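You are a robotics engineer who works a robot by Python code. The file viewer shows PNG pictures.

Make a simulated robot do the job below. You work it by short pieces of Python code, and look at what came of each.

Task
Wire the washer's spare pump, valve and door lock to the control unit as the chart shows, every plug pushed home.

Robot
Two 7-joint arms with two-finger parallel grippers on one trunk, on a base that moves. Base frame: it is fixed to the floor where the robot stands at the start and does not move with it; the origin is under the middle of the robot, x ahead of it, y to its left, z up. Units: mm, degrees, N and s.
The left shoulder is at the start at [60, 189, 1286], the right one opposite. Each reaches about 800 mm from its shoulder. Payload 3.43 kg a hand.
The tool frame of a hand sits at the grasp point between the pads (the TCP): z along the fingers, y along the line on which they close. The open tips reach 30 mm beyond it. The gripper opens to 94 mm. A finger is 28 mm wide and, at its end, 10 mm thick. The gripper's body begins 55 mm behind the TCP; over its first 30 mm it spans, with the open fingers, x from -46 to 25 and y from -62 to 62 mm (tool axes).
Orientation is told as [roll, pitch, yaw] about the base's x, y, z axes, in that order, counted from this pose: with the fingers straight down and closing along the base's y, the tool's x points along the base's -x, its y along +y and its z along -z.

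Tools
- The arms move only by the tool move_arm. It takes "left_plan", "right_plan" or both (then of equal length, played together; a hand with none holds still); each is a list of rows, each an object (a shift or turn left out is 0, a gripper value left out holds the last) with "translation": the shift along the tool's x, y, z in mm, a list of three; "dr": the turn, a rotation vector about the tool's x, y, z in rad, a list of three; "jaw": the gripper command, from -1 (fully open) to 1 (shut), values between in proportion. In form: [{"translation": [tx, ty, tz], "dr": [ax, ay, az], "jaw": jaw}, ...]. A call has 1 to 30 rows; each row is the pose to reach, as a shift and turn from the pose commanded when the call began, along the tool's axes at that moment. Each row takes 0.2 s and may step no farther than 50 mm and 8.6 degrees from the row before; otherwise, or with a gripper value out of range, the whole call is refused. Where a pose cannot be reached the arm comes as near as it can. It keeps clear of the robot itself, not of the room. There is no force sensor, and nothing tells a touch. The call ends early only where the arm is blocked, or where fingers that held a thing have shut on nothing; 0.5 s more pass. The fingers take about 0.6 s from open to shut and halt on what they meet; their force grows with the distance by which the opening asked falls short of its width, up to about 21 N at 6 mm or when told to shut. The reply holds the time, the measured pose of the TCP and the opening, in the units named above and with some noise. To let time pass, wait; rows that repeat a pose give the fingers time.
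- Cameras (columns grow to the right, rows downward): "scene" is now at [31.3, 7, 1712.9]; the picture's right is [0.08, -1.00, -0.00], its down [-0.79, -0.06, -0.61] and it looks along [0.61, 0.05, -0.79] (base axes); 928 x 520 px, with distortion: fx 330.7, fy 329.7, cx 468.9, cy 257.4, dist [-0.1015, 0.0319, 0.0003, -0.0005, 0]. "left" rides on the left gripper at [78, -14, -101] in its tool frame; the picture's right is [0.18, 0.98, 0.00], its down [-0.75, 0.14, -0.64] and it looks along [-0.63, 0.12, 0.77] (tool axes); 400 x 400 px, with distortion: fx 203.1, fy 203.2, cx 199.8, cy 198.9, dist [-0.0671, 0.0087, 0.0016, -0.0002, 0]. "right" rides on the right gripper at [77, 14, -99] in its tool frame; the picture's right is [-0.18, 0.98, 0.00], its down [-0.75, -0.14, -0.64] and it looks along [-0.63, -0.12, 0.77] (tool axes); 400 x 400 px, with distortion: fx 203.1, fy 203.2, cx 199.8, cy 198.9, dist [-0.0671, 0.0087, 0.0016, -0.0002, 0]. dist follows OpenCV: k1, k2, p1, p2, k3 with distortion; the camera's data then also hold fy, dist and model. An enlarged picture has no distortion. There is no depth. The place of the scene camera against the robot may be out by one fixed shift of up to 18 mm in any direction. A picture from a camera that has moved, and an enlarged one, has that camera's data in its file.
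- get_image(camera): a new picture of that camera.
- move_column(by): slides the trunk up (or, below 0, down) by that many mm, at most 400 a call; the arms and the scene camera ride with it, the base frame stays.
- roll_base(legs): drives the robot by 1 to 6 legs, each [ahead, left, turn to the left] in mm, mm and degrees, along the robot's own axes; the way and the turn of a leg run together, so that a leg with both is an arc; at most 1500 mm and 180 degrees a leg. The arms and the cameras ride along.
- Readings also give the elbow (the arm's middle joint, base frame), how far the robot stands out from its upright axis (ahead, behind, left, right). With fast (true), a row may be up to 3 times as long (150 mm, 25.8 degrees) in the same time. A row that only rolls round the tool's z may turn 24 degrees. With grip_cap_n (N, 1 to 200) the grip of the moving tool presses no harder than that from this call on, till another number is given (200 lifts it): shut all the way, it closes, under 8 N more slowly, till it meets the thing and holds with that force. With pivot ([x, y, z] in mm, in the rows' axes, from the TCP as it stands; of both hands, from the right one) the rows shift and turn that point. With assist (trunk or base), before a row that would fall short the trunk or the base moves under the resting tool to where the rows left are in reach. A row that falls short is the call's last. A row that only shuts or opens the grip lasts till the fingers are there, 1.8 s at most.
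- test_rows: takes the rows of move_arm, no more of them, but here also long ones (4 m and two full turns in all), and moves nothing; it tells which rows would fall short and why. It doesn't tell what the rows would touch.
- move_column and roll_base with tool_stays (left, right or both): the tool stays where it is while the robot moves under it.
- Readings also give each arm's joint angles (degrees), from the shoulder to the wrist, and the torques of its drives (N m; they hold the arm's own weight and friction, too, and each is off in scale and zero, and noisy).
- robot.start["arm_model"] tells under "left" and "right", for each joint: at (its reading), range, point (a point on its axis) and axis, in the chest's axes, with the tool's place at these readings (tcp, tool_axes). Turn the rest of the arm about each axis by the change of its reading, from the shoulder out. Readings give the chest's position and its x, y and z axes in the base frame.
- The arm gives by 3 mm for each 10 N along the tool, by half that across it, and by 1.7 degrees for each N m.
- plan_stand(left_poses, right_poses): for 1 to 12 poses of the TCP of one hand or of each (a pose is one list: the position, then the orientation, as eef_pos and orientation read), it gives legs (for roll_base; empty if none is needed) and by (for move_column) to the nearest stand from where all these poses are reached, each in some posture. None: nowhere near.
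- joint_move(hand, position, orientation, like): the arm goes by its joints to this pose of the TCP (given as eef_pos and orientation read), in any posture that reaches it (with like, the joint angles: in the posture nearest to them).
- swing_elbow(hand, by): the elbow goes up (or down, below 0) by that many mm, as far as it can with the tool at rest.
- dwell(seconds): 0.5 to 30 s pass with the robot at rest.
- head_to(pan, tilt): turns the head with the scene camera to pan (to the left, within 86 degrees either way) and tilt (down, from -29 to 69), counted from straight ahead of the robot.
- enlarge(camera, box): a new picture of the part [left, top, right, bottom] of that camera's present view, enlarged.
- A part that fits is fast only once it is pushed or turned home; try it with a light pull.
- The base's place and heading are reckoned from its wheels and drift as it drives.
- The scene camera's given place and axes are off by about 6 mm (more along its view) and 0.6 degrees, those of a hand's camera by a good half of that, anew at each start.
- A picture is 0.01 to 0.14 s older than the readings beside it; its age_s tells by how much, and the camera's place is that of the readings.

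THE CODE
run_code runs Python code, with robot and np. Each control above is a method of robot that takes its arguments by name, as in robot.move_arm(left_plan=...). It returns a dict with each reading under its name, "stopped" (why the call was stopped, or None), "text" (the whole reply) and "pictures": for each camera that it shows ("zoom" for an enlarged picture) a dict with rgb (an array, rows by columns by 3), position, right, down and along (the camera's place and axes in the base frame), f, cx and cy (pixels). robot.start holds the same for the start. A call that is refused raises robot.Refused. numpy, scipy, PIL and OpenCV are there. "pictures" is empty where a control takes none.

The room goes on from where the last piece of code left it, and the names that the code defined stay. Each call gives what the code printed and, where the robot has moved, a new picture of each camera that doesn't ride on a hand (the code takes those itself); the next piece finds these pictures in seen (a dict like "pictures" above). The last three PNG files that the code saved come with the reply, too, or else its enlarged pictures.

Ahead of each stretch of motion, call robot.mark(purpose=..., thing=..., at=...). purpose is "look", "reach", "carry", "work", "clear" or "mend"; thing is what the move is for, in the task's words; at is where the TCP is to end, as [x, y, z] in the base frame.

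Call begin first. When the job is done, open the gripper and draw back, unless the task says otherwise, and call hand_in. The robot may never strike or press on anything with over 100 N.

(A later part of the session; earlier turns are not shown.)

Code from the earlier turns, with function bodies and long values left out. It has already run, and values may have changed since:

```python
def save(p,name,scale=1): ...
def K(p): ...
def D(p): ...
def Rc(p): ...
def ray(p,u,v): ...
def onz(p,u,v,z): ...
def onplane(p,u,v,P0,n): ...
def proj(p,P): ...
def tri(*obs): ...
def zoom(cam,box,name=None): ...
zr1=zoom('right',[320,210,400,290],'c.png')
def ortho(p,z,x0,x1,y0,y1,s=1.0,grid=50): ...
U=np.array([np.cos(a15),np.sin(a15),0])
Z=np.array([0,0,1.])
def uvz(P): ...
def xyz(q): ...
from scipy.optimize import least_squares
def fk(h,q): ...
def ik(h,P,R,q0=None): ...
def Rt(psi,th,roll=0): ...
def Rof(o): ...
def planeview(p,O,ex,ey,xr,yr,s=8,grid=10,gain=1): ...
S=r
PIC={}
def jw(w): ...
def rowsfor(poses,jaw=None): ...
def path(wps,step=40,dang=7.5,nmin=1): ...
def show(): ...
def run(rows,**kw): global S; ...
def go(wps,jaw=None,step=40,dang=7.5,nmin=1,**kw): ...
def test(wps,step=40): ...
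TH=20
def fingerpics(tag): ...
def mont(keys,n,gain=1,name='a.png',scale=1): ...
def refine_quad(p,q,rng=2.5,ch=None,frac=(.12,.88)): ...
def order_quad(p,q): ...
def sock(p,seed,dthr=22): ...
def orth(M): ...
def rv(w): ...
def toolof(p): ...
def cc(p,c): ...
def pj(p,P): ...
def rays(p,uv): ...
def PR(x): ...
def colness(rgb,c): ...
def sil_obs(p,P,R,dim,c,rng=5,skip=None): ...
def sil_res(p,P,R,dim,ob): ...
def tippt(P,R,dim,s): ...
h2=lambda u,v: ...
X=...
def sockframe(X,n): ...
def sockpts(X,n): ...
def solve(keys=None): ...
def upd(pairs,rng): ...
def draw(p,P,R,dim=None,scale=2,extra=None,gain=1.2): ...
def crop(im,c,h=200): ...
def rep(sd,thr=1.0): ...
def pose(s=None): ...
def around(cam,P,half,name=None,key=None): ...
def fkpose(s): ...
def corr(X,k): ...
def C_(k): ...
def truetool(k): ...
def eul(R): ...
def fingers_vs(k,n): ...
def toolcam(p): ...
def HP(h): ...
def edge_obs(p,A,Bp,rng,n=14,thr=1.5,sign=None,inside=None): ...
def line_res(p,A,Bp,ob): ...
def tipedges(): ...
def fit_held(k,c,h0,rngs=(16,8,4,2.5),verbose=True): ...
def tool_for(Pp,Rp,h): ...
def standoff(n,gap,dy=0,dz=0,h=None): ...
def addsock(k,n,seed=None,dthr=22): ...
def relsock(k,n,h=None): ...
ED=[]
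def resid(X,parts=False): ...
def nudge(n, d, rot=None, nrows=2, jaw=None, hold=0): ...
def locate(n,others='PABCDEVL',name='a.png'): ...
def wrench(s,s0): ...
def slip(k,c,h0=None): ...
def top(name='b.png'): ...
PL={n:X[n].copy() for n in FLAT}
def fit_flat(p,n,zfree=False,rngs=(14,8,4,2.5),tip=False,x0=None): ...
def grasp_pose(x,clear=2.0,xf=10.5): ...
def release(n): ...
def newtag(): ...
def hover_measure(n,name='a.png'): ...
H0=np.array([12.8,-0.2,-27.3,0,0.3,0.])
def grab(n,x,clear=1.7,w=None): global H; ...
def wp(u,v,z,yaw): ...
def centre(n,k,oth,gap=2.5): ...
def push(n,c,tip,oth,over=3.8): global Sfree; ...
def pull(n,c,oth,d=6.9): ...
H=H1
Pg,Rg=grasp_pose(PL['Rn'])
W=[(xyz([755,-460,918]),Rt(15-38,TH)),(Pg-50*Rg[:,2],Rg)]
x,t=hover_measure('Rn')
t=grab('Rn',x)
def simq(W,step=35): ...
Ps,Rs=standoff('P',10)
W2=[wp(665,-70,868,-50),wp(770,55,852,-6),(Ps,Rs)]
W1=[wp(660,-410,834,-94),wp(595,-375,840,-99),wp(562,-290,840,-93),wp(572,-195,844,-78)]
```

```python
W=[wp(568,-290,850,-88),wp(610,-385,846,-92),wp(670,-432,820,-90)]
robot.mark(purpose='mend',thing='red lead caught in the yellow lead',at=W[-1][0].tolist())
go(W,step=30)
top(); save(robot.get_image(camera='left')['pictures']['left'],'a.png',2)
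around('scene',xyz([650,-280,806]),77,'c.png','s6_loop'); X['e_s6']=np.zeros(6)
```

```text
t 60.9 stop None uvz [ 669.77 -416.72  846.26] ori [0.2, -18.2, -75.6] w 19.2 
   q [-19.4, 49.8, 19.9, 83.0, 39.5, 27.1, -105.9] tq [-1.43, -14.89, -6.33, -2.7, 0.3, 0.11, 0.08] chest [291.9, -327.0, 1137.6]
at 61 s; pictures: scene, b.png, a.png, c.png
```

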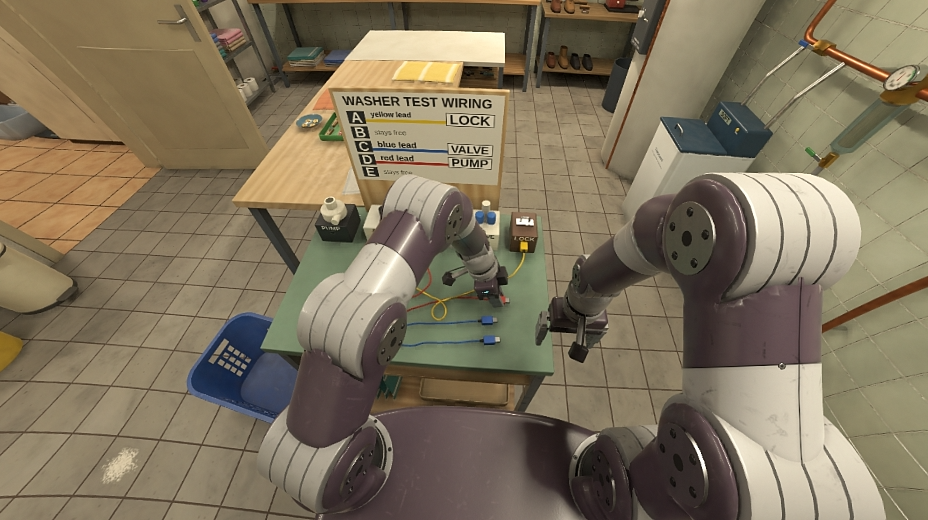

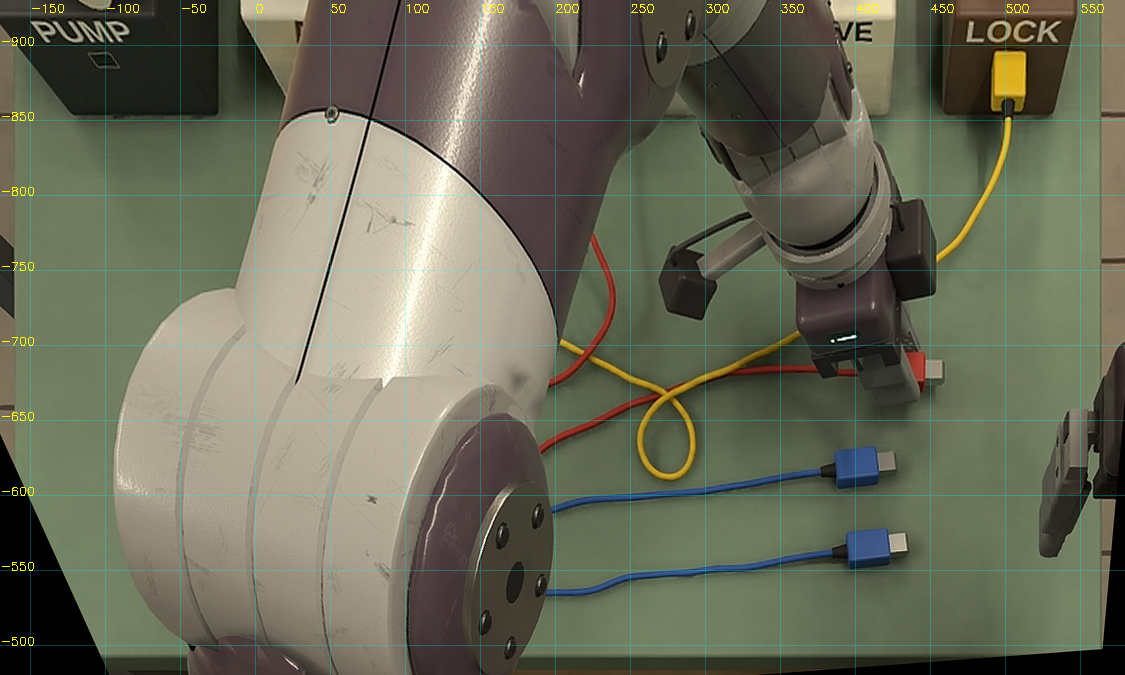

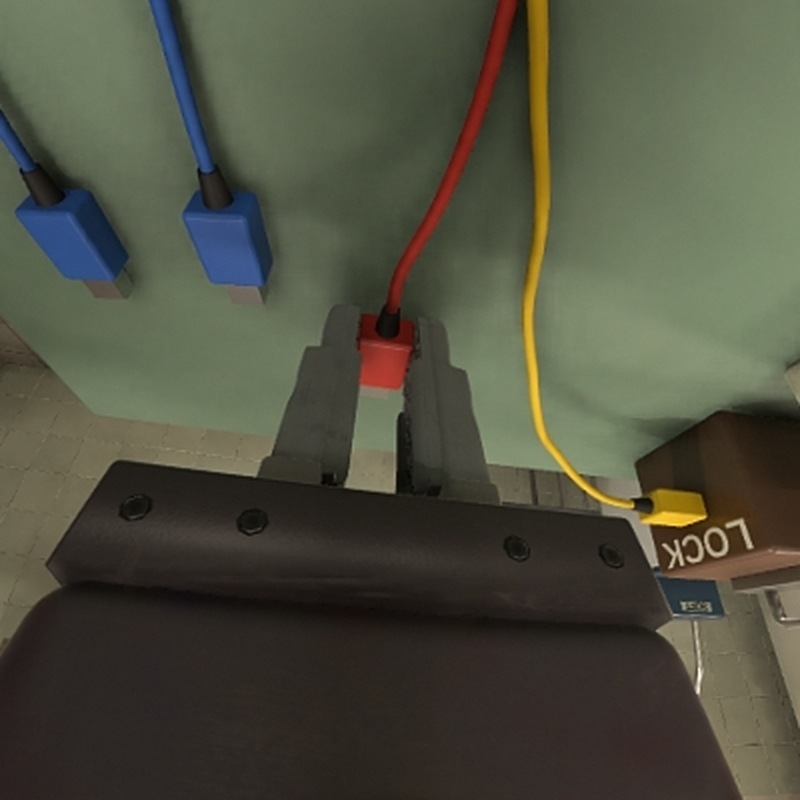

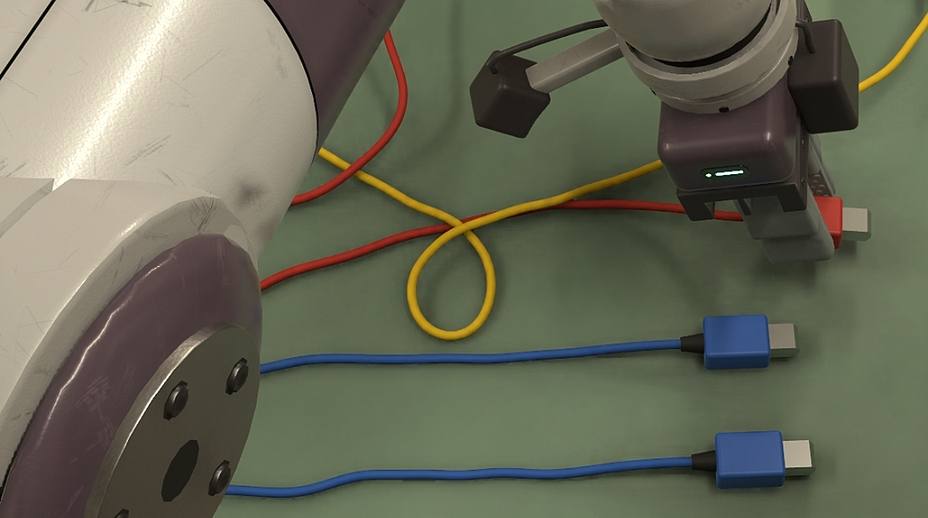

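```python
W=[wp(650,-440,846,-96),wp(585,-442,850,-112),wp(505,-432,846,-126)]
simq(W,25); test(W)
robot.mark(purpose='mend',thing='red lead, out from under the yellow lead',at=W[-1][0].tolist())
go(W,step=26)
top(); save(robot.get_image(camera='left')['pictures']['left'],'a.png',2)
around('scene',xyz([620,-300,806]),77,'c.png');
```

```text
[ 652. -428.  872.] [ -21.   46.   19.   86.   37.   29. -107.] 0.0
[ 599. -431.  876.] [ -24.   39.   24.   93.   39.   29. -121.] 0.0
[ 545. -428.  875.] [ -27.   33.   30.   99.   43.   26. -133.] 0.0
[ 512. -422.  872.] [ -29.   29.   35.  102.   47.   25. -141.] 0.0
every row is in reach
t 63.6 stop None uvz [ 512.82 -425.46  872.93] ori [-0.3, -18.2, -111.4] w 19.2 
   q [-29.6, 28.2, 35.4, 100.8, 45.8, 25.4, -139.5] tq [-1.56, -11.74, -5.34, -2.01, 0.26, 0.34, 0.01] chest [291.5, -327.3, 1137.6]
at 64 s; pictures: scene, b.png, a.png, c.png
```

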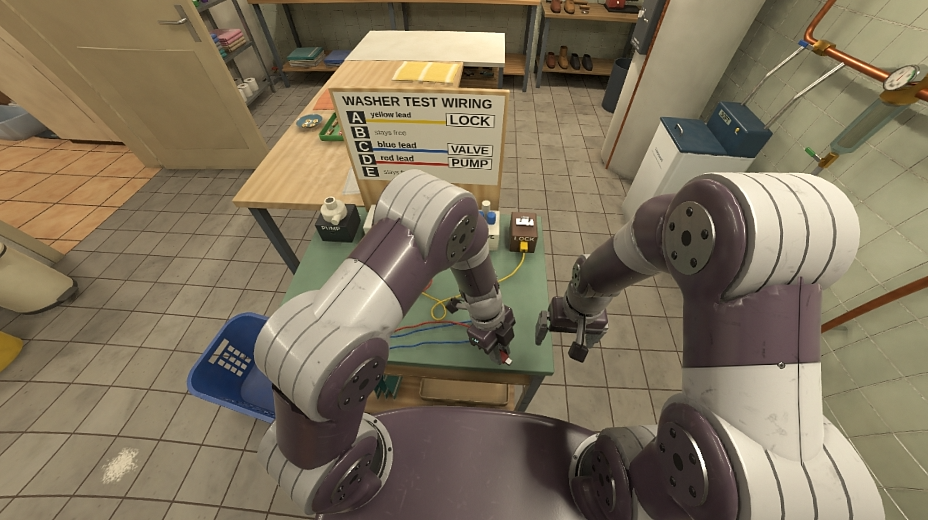

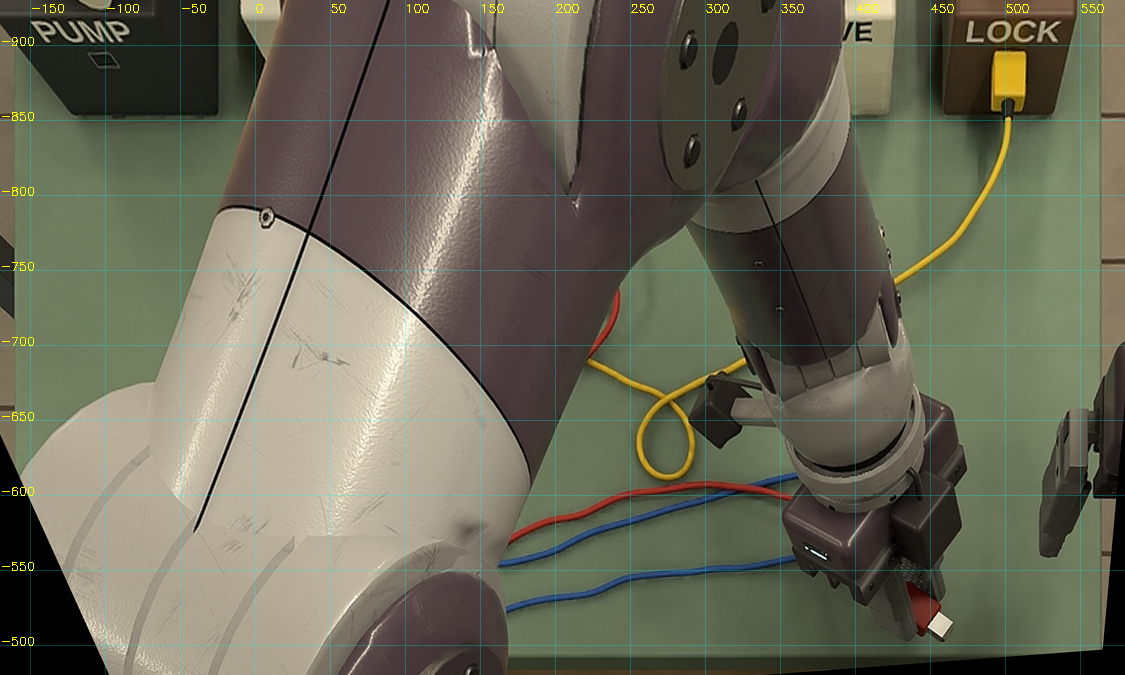

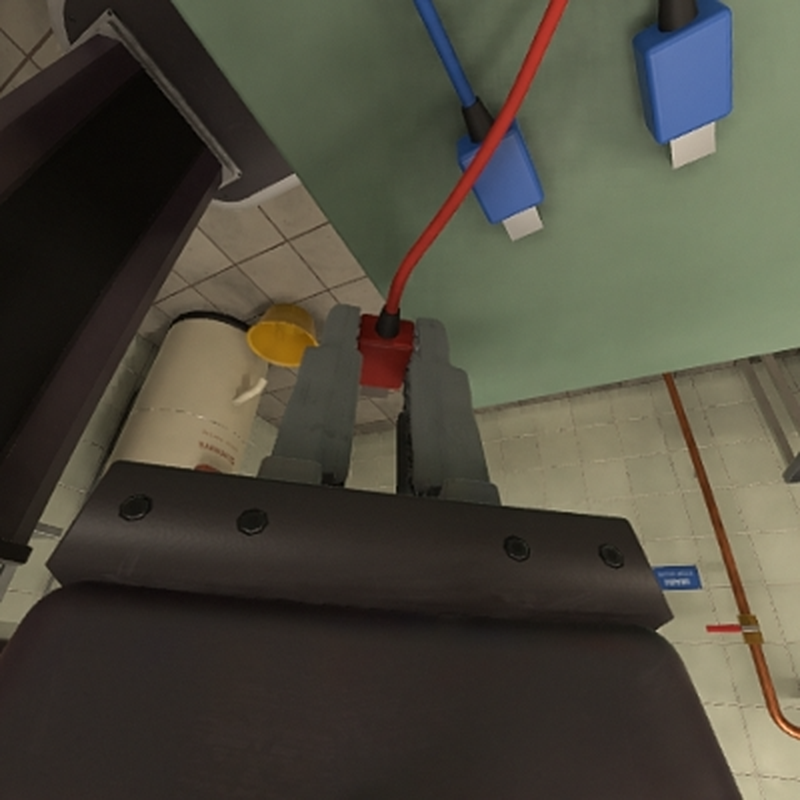

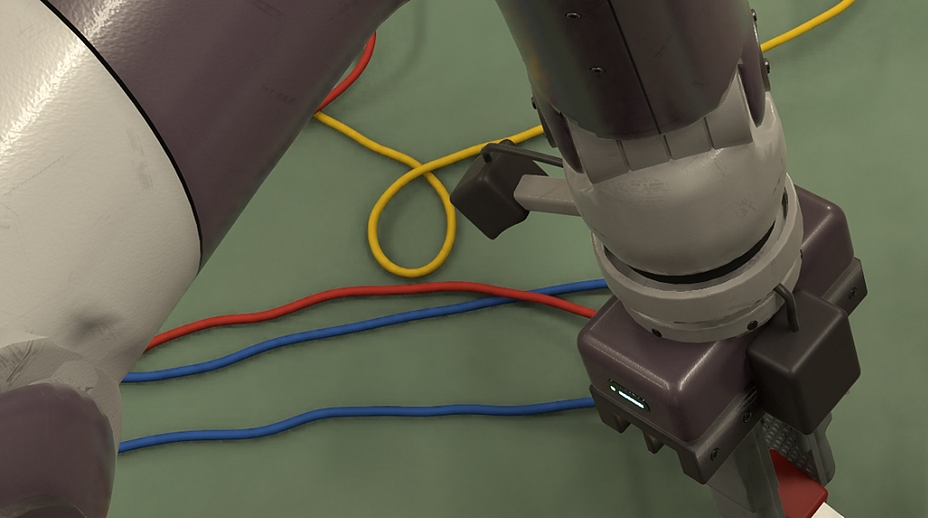

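```python
t=newtag(); P,R=pose(); around('left',P+R@HP(H0)[0],34,None,t+'_H'); H1=slip(t+'_H','R')
Ps,Rs=standoff('P',10)
W=[wp(540,-375,900,-112),wp(590,-230,925,-85),wp(665,-70,900,-50),wp(770,55,856,-6),(Ps,Rs)]
simq(W); test(W+[standoff('P',-19)],45); print(len(path(W,36)))
robot.mark(purpose='carry',thing='red lead, plug to PUMP',at=Ps.tolist())
go(W,step=36)
k=locate('P','BC'); H1=fit_held(k,'R',H,(6,4,2.5)); relsock(k,'P'); relsock(k,'P',H1); save(PIC[k[:-1]+'full'],'c.png',2); top()
```

```text
slip in hand [ 0.04 -0.08  0.01 -0.24  0.1  -0.43]
[ 530. -397.  905.] [ -24.   24.   33.  105.   42.   27. -134.] 0.0
[ 554. -339.  934.] [ -13.   19.   30.  110.   39.   29. -130.] 0.0
[ 574. -269.  948.] [   0.   17.   29.  111.   37.   30. -127.] 0.0
[ 596. -198.  951.] [  12.   19.   27.  109.   35.   31. -124.] 0.0
[ 624. -128.  941.] [  22.   25.   25.  103.   34.   32. -118.] 0.0
[655. -65. 928.] [  28.   33.   21.   95.   33.   32. -108.] 0.0
[686. -16. 914.] [ 31.  41.  18.  87.  32.  31. -94.] 0.0
[719.  26. 898.] [ 33.  50.  13.  78.  27.  31. -75.] 0.0
[763.  60. 881.] [ 32.  62.   7.  66.  19.  33. -52.] 0.0
[804.  75. 870.] [ 31.  74.   0.  50.  13.  41. -39.] 0.0
every row is in reach
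19
t 68.4 stop None uvz [803.81  74.96 872.86] ori [0.1, -17.9, 14.1] w 18.8 
   q [30.6, 72.4, 2.7, 49.0, 12.5, 41.0, -39.2] tq [-1.32, -17.91, -7.48, -4.26, 0.24, -0.24, 0.05] chest [291.6, -326.7, 1136.9]
l29 used ['e03:2.9'] e [ 0.35  0.03  0.01 -0.    0.03  0.  ]
held [ 12.81  -0.28 -25.62  -0.02  -1.99  -0.01] +- [0.46 0.07 0.34 0.32 0.24 0.11] n 36 [12, 6] rms 0.62
tip rel socket [-10.22   0.61   2.53] body front [-23.22   0.62   2.56] angles [ 0.25  0.13 -0.02]
tip rel socket [-10.56   0.28   2.83] body front [-23.56   0.41   2.87] angles [ 0.24  0.19 -0.53]
at 68 s; pictures: scene, a.png, c.png, b.png
```

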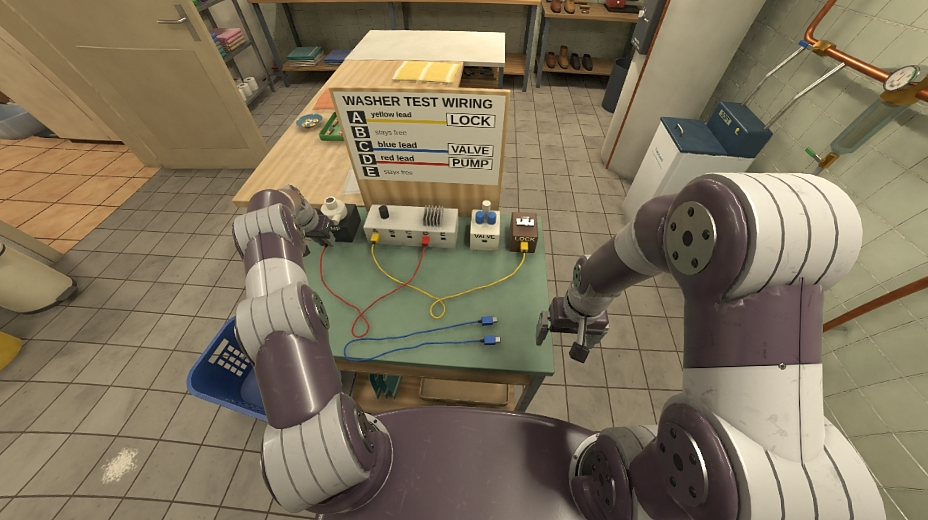

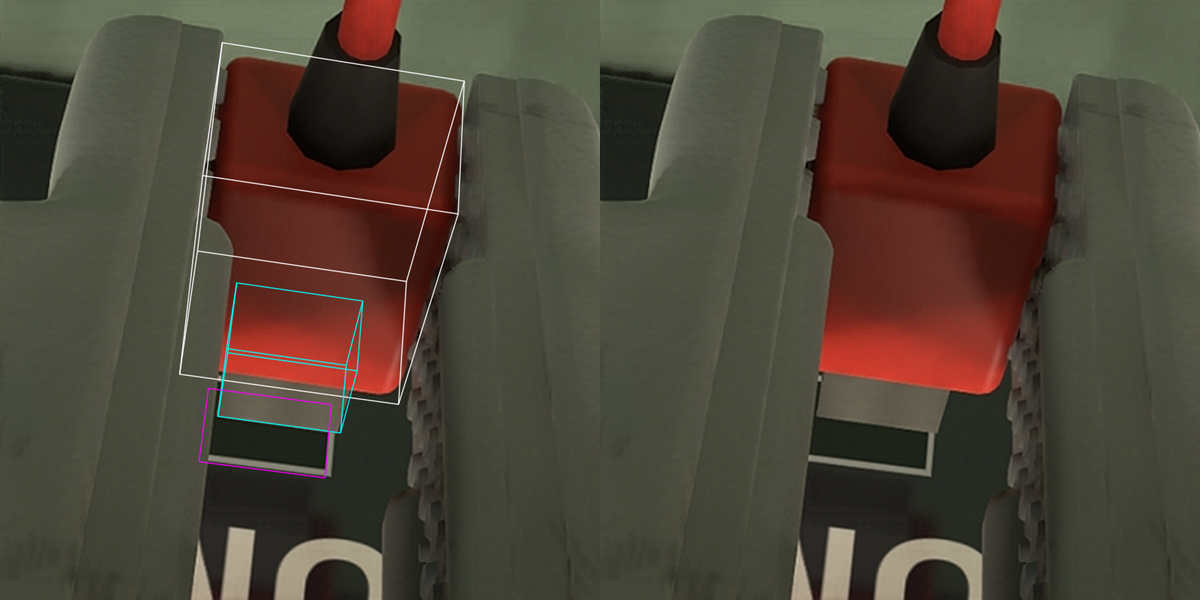

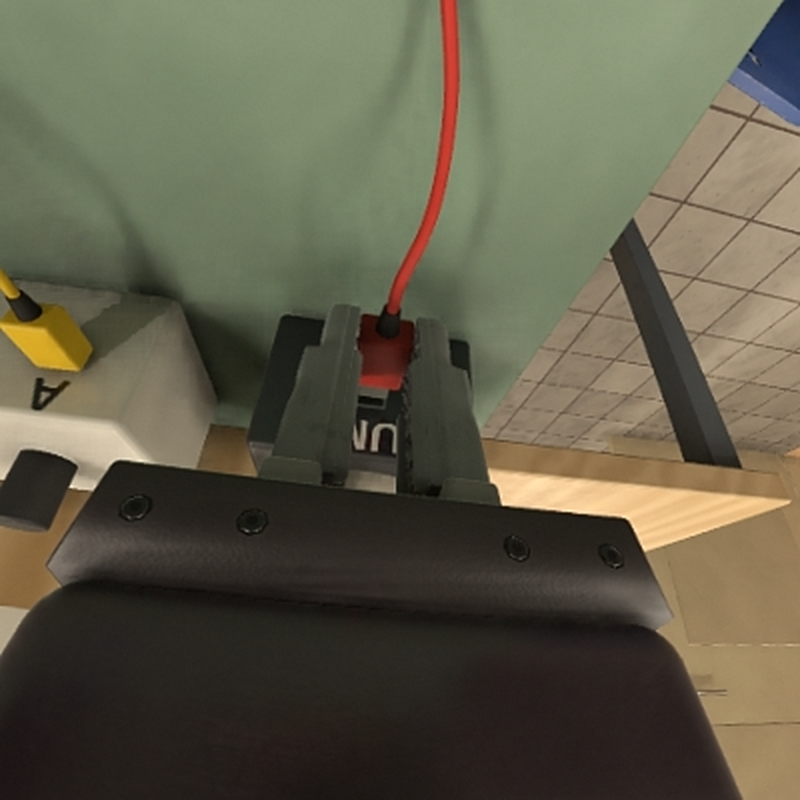

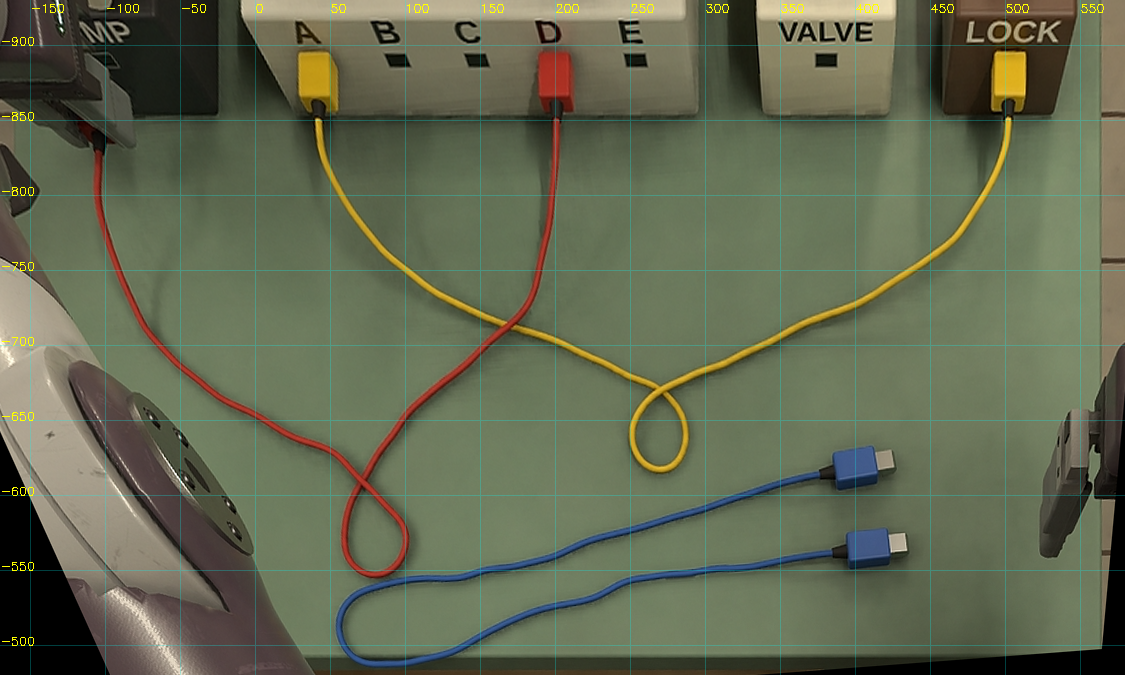

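```python
SP=[]; _r2=resid; SEATED=dict(A='Y',D='R',L='Y')
def seatpose(X,m): O,R=sockframe(X,m); return O+R@[-13.9,0,0],R
def resid(X,parts=False):
    o=_r2(X,True)
    for k,m,ob in SP: o['SP',k,m]=sil_res(cc(PIC[k],corr(X,k)),*seatpose(X,m),X['dim'],ob)/1.5
    return o if parts else np.concatenate(list(o.values()))
def sockedges(k,n,rng):
    ED[:]=[e for e in ED if e[0]!=k]; Ph,Rh=HP(H); Q=sockpts(X,n); p=C_(k); Pt,Rt_=truetool(k); O,Rs=sockframe(X,n); got=[]
    low=(onplane(p,*pj(p,tippt(Pt+Rt_@Ph,Rt_@Rh,X['dim'],1))[0],O,Rs[:,0])-O)[2]; low=max(low+.6,-4); segs=[]
    if low<4.3: segs=[(0,1,[0,5.5,4.52],[0,-3,4.52])]
    if low<3.2: segs.append((0,3,[0,6.52,3.7],[0,6.52,low]))
    for i,j,a,b in segs:
        ob=edge_obs(p,O+Rs@a,O+Rs@b,rng,10,4,sign=1,inside=O)
        if len(ob)>4: ED.append((k,n,i,j,ob)); got.append('e%d%d:%.1f'%(i,j,line_res(p,Q[i],Q[j],ob).mean()))
    print(got)
def relocate(k,n,plugs,name='a.png'):
    t=k[:-2]; e='e_'+t; ED[:]=[x for x in ED if x[0]!=k]
    for m in plugs: around('left',seatpose(X,m)[0],36,None,t+'_seat'+m)
    for rng in (14,5,3):
        SP[:]=[x for x in SP if not x[0].startswith(t+'_')]
        for m in plugs:
            ob=sil_obs(C_(t+'_seat'+m),*seatpose(X,m),X['dim'],SEATED[m],rng)
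            if len(ob)>10: SP.append((t+'_seat'+m,m,ob))
        sockedges(k,n,min(rng,8)); sd=solve([e])
    print(e,X[e],sd[e],{a:round(float(np.sqrt(np.mean(v**2))),2) for a,v in resid(X,True).items() if a[1].startswith(t+'_')})
    Pt,Rt_=truetool(k); Ph,Rh=HP(H); m=plugs[0]
    if name: save(np.hstack([draw(C_(k),Pt+Rt_@Ph,Rt_@Rh,extra=[sockpts(X,n)]),draw(C_(t+'_seat'+m),*seatpose(X,m))]),name,0.75)
H=(H+H1)/2; H[[1,5]]=H1[[1,5]]
relocate(k,'P','A'); relsock(k,'P');
around('scene',sockframe(X,'P')[0]+40*Z,77,'b.png');
```

```text
['e01:-5.5', 'e03:-0.0']
['e01:-0.7', 'e03:0.1']
['e01:-0.8', 'e03:0.0']
e_l29 [ 0.21  0.76  0.19 -0.    0.05 -0.01] [0.41 0.51 0.3  0.13 0.13 0.14] {('E', 'l29_H', 'P', 0): 0.07, ('SP', 'l29_seatA', 'A'): 0.23}
tip rel socket [-9.85  0.33  3.2 ] body front [-22.85   0.44   3.24] angles [ 0.24  0.16 -0.51]
at 68 s; pictures: a.png, b.png
```

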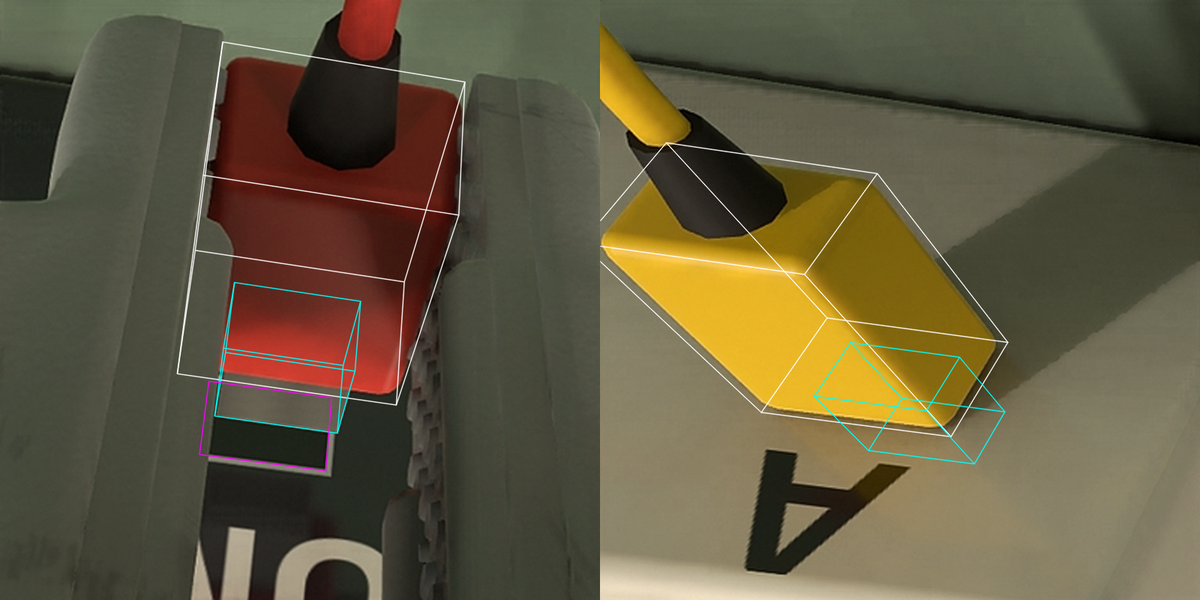

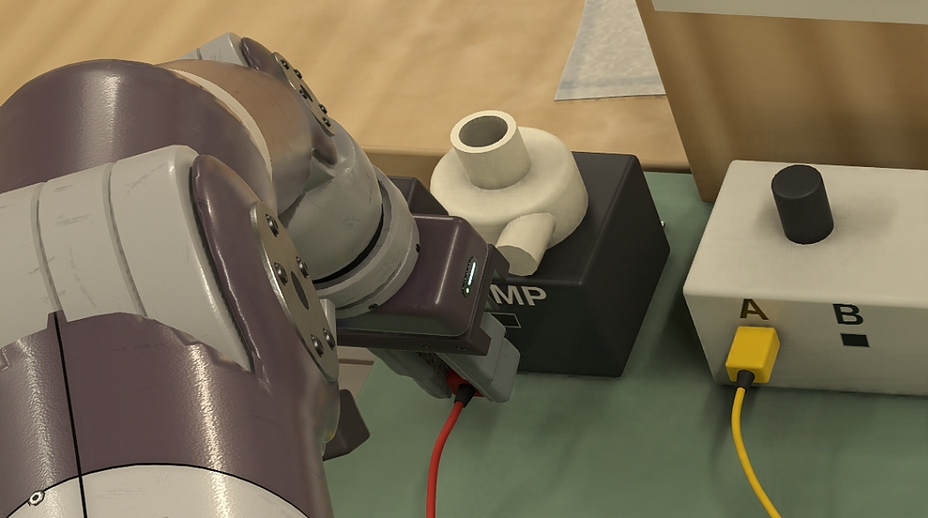

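```python
z=cc(around('scene',sockframe(X,'P')[0]+40*Z,77),X['s'])
q=dict(zr1); q['position']=zr1['position']+(sockframe(X,'P')[0]-onplane(zr1,515/2,322/2,sockframe(X,'P')[0],U))
Pn,er=tri((z,517,260),(q,538/2,452/2)); print('spout',uvz(Pn),er)
def locP(name='a.png'):
    k=locate('P','',None); relocate(k,'P','A',name); return k
if uvz(Pn)[0]>845:
    robot.mark(purpose='work',thing='red plug into PUMP',at=standoff('P',-13)[0].tolist())
    nudge('P',[6.5,-.3,-3.1],[0,0,.3],2); k=locP(); tip,_=relsock(k,'P')
```

```text
spout [855.26  54.68 887.05] [0.41 0.41]
t 69.2 stop None uvz [809.05  75.05 869.71] ori [0.2, -17.9, 14.8] w 18.8 
   q [30.2, 74.7, 1.6, 46.5, 11.9, 42.2, -37.7] tq [-1.41, -18.16, -7.59, -4.06, 0.32, -0.33, 0.04] chest [291.7, -326.7, 1136.9]
l30 used ['e01:-4.3', 'e03:-4.2'] e [ 0. -0.  0.  0.  0. -0.]
['e01:-4.6', 'e03:-4.4']
['e01:-4.3', 'e03:-4.2']
[]
e_l30 [ 0. -0.  0.  0.  0. -0.] [0.58 0.52 0.68 0.14 0.13 0.14] {('SP', 'l30_seatA', 'A'): 0.94}
tip rel socket [-5.1   0.24 -0.45] body front [-18.1    0.26  -0.42] angles [ 0.15  0.12 -0.07]
at 69 s; pictures: scene, a.png
```

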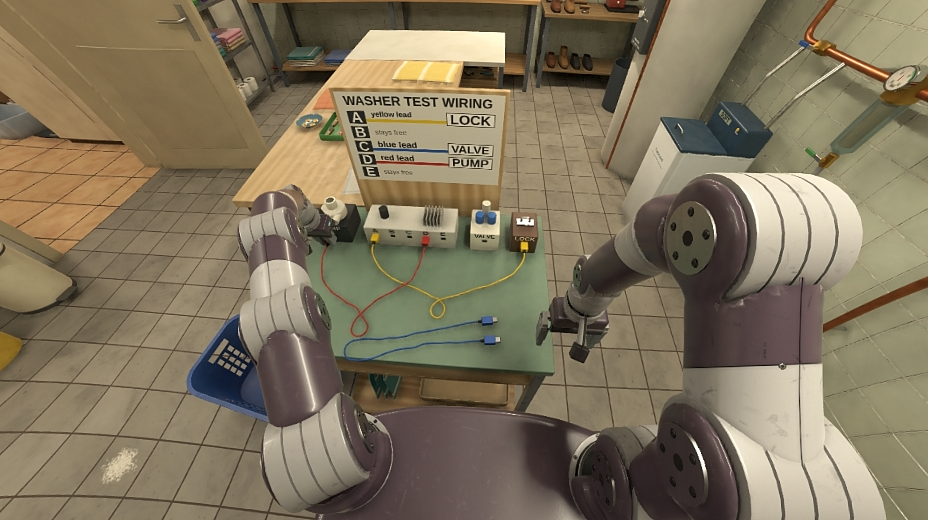

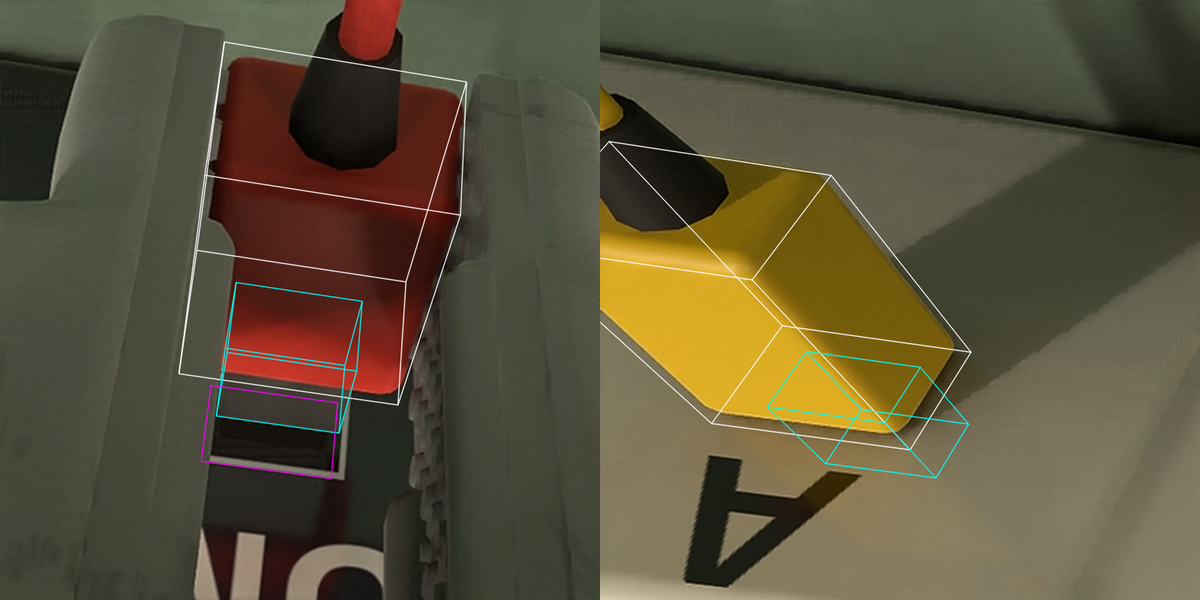

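```python
def solve(keys=None):
    keys=keys or list(X); sz=np.cumsum([0]+[len(X[k]) for k in keys]); x0=np.concatenate([X[k] for k in keys])
    def un(x): Y=dict(X); x=x0+x-1; Y.update({k:x[a:b] for k,a,b in zip(keys,sz,sz[1:])}); return Y
    s=least_squares(lambda x:resid(un(x)),np.ones(len(x0)),loss='soft_l1',max_nfev=60,ftol=1e-10); X.update(un(s.x))
    sd=np.sqrt(np.abs(np.diag(np.linalg.pinv(s.jac.T@s.jac)))); return {k:sd[a:b] for k,a,b in zip(keys,sz,sz[1:])}
relocate(k,'P','A'); tip,_=relsock(k,'P'); H1=fit_held(k,'R',H,(3,2.5)); relsock(k,'P',H1);
```

```text
['e01:-4.6', 'e03:-4.4']
['e01:-0.1', 'e03:0.0']
['e01:-0.2', 'e03:0.0']
e_l30 [-0.87  0.64  1.41  0.01  0.03 -0.01] [0.43 0.49 0.32 0.14 0.14 0.14] {('E', 'l30_H', 'P', 0): 0.08, ('SP', 'l30_seatA', 'A'): 0.25}
tip rel socket [-3.47 -0.27 -0.65] body front [-16.47  -0.26  -0.62] angles [ 0.16  0.14 -0.04]
held [ 12.83  -0.26 -25.63   0.29  -1.98   0.32] +- [0.46 0.07 0.34 0.31 0.24 0.13] n 37 [12, 6] rms 0.81
tip rel socket [-3.62 -0.09 -0.52] body front [-16.62  -0.15  -0.48] angles [0.49 0.17 0.29]
at 69 s; pictures: a.png
```

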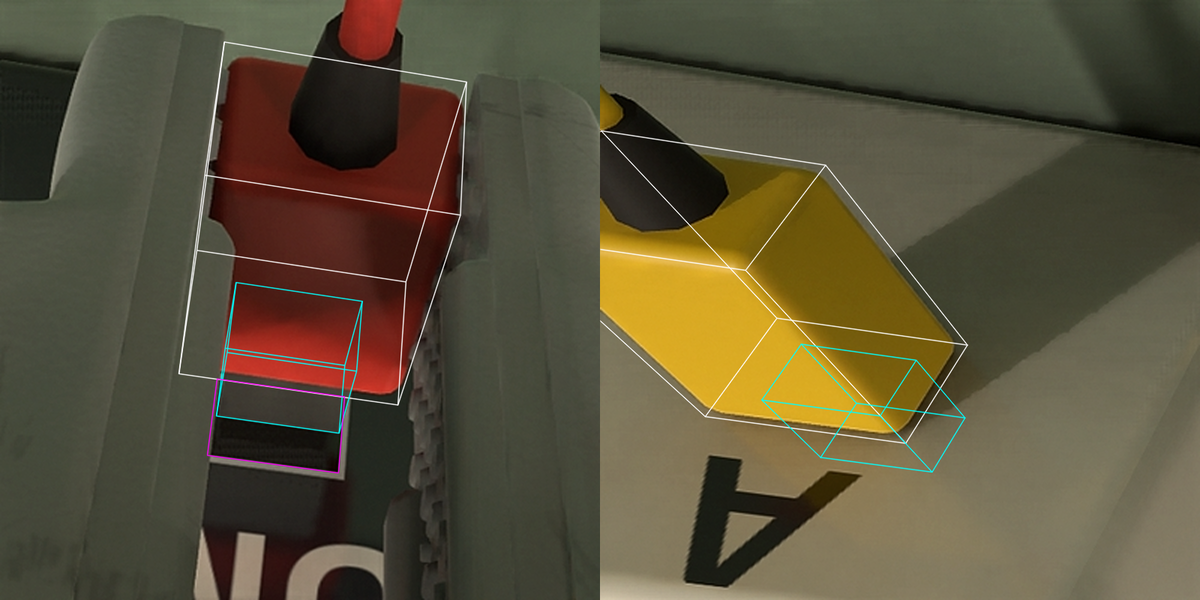

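```python
Sfree=S; P,R=pose(); O,Rs=sockframe(X,'P'); L=13+3.5+4.3
run(rowsfor([(P+Rs@[L*s,.15,.55],R) for s in [.08,.24,.44,.64,.84,1]])); print('F',wrench(S,Sfree))
k=locP(); relsock(k,'P',slip(k,'R')); kpush=k
```

```text
t 70.8 stop None uvz [826.75  74.81 870.  ] ori [0.1, -17.8, 14.8] w 18.8 
   q [29.4, 82.8, -3.3, 36.3, 10.4, 49.2, -34.9] tq [-3.71, -18.64, -8.6, -5.43, 0.92, -2.05, 0.09] chest [290.4, -327.7, 1138.4]
F [ 9.21  0.65 -3.22]
l31 used [] e [0. 0. 0. 0. 0. 0.]
[]
[]
[]
e_l31 [-0.33  0.59  0.44 -0.02  0.01 -0.02] [0.52 0.5  0.57 0.14 0.13 0.14] {('SP', 'l31_seatA', 'A'): 0.1}
slip in hand [-0.    0.02  0.02  0.25 -0.09  0.23]
tip rel socket [13.3  -0.18  0.15] body front [ 0.3  -0.18  0.18] angles [0.31 0.16 0.01]
at 71 s; pictures: scene, a.png
```

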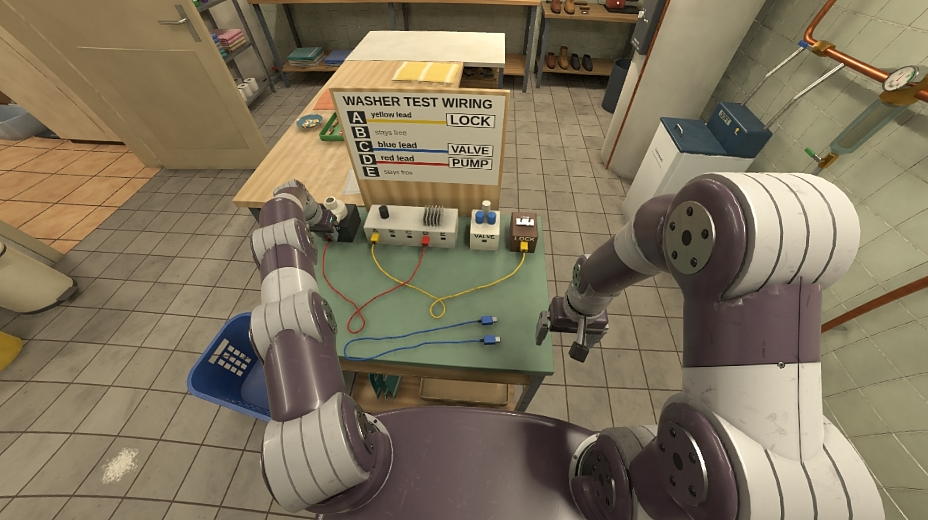

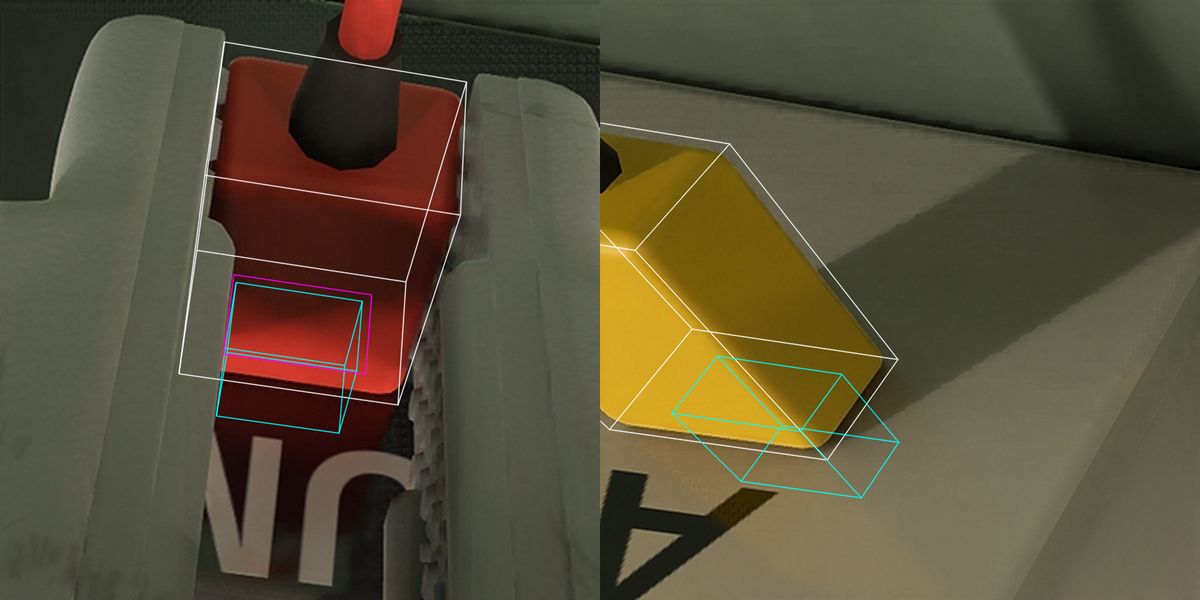

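```python
nudge('P',[-6.8,0,0],None,2); print('F',wrench(S,Sfree))
k=locP('c.png'); tip,_=relsock(k,'P',slip(k,'R'))
if tip[0]>12.5:
    release('P')
    around('left',sockframe(X,'P')[0]-10*U,36,'a.png')
around('scene',xyz([600,-410,808]),77,None,'s7_RB'); X['e_s7']=np.zeros(6)
for n in ('Bf','Bn'): PL[n]=fit_flat(C_('s7_RB'),n,rngs=(10,6,3,2.5))
top()
```

```text
t 71.4 stop None uvz [827.35  75.36 869.03] ori [0.3, -18.7, 14.7] w 18.8 
   q [29.6, 79.4, -1.1, 40.3, 11.5, 45.4, -36.3] tq [-0.58, -16.63, -6.45, -2.86, -0.2, 0.71, 0.04] chest [293.9, -325.6, 1137.3]
F [-4.08 -0.53 -0.32]
l32 used [] e [ 0. -0. -0.  0.  0. -0.]
[]
[]
[]
e_l32 [-0.88  0.34 -0.43 -0.01 -0.07 -0.02] [0.59 0.48 0.59 0.14 0.15 0.14] {('SP', 'l32_seatA', 'A'): 0.09}
slip in hand [ 0.    0.03  0.01  0.07 -0.1   0.01]
tip rel socket [13.56 -0.46  0.07] body front [ 0.56 -0.42 -0.1 ] angles [ 0.34 -0.76 -0.18]
t 72.9 stop None uvz [812.21  74.29 911.31] ori [0.2, -18.3, 14.8] w 42.0 
   q [30.2, 69.6, 1.3, 48.7, 11.6, 44.9, -37.1] tq [-1.42, -17.81, -8.05, -4.25, 0.13, -0.19, 0.08] chest [290.2, -325.6, 1138.2]
Bf [ 615.84 -399.92  806.04    0.01   -0.01  -79.94] n 37 rms 0.15
Bn [ 562.35 -408.47  806.04   -0.01   -0.13  -83.6 ] n 38 rms 0.29
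at 73 s; pictures: scene, c.png, a.png, b.png
```

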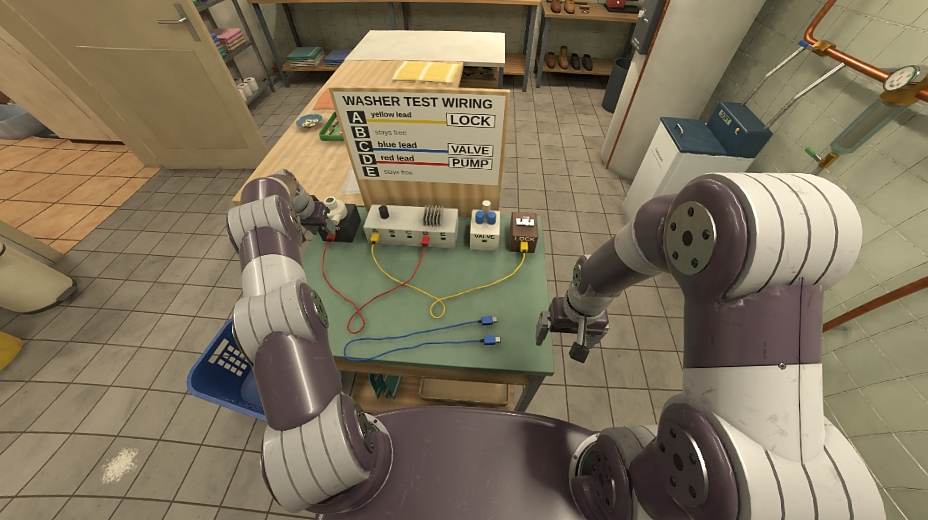

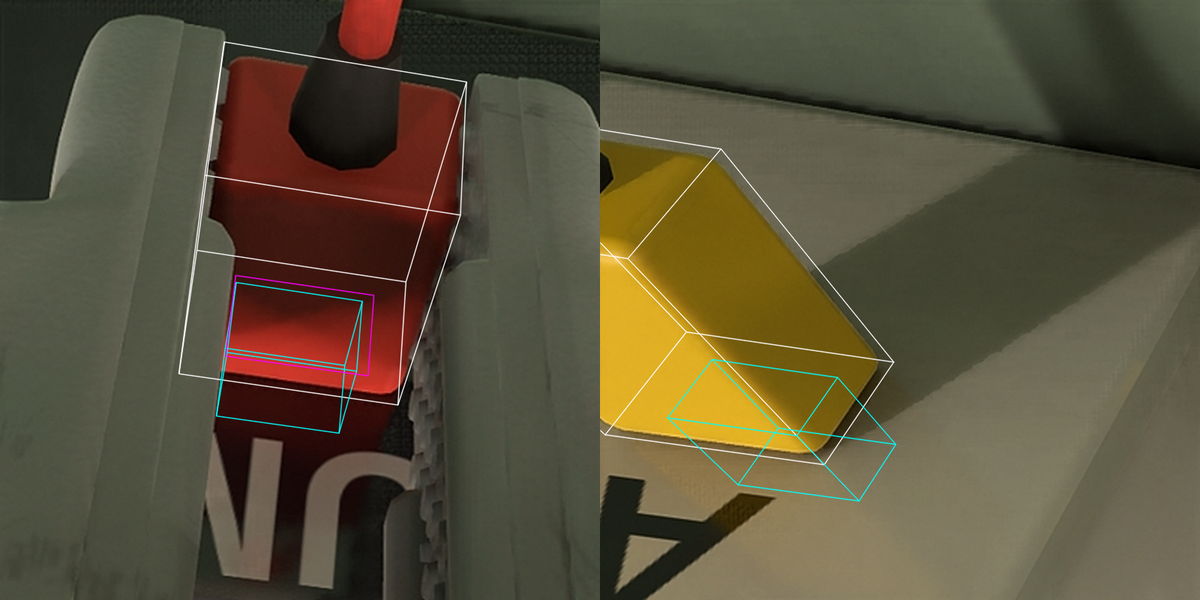

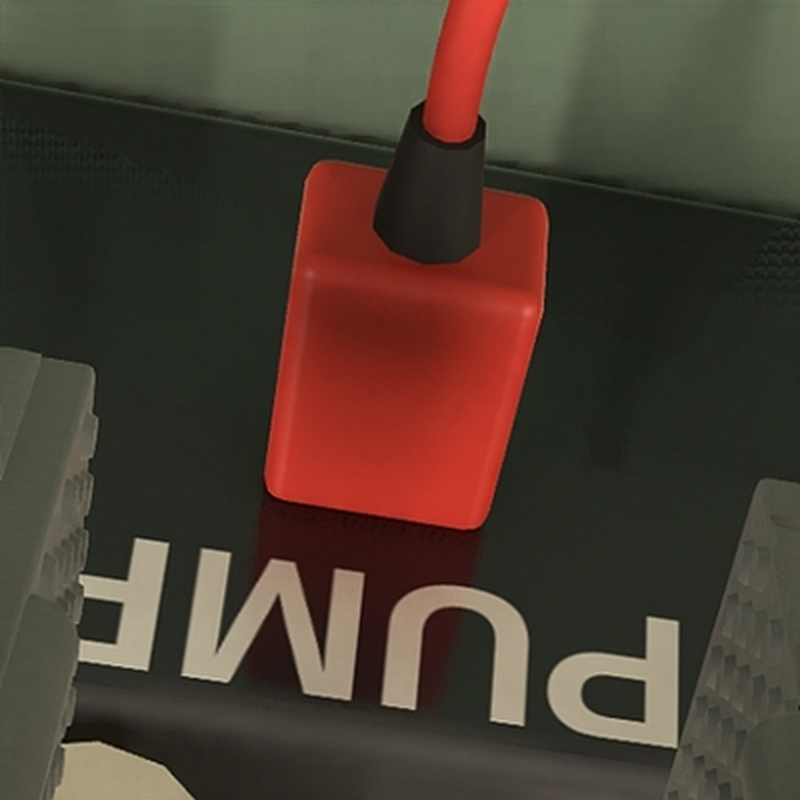

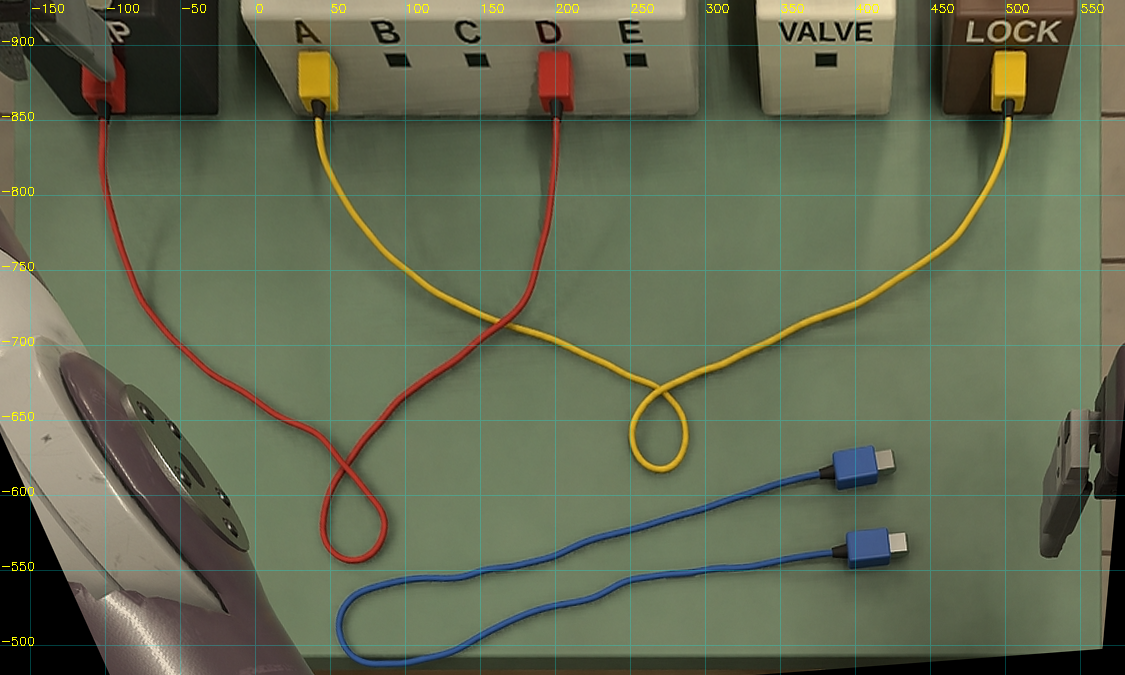

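```python
SEATED['P']='R'
Pg,Rg=grasp_pose(PL['Bf']); W=[(xyz([765,-30,925]),Rt(15-20,TH)),(xyz([680,-250,920]),Rt(15-62,TH)),(Pg-45*Rg[:,2],Rg)]; test(W); simq(W,42)
robot.mark(purpose='reach',thing='blue lead, first plug',at=Pg.tolist())
go(W,step=41)
x,t=hover_measure('Bf')
```

```text
every row is in reach
[790.  27. 920.] [ 28.  58.   8.  63.  18.  37. -49.] 0.0
[756. -53. 925.] [ 23.  44.  17.  78.  28.  30. -70.] 0.0
[ 725. -136.  924.] [ 16.  36.  23.  86.  36.  28. -86.] 0.0
[ 694. -217.  921.] [  7.  30.  28.  91.  41.  27. -98.] 0.0
[ 658. -294.  912.] [  -4.   26.   34.   94.   46.   25. -106.] 0.0
[ 620. -358.  883.] [ -14.   25.   41.   92.   55.   22. -115.] 0.0
t 76.5 stop None uvz [ 609.56 -371.02  878.51] ori [0.1, -19.9, -65.1] w 42.0 
   q [-15.6, 26.4, 40.8, 93.2, 58.8, 20.5, -119.5] tq [-1.63, -11.26, -6.26, -2.37, 0.15, 0.27, 0.08] chest [291.3, -329.2, 1141.2]
Bf [ 613.88 -398.7   806.03    0.1     0.09  -79.85] n 60 rms 0.23
Bf [ 614.02 -399.22  805.5    -0.17   -0.27  -80.  ] n 59 rms 0.34
at 77 s; pictures: scene, a.png
```

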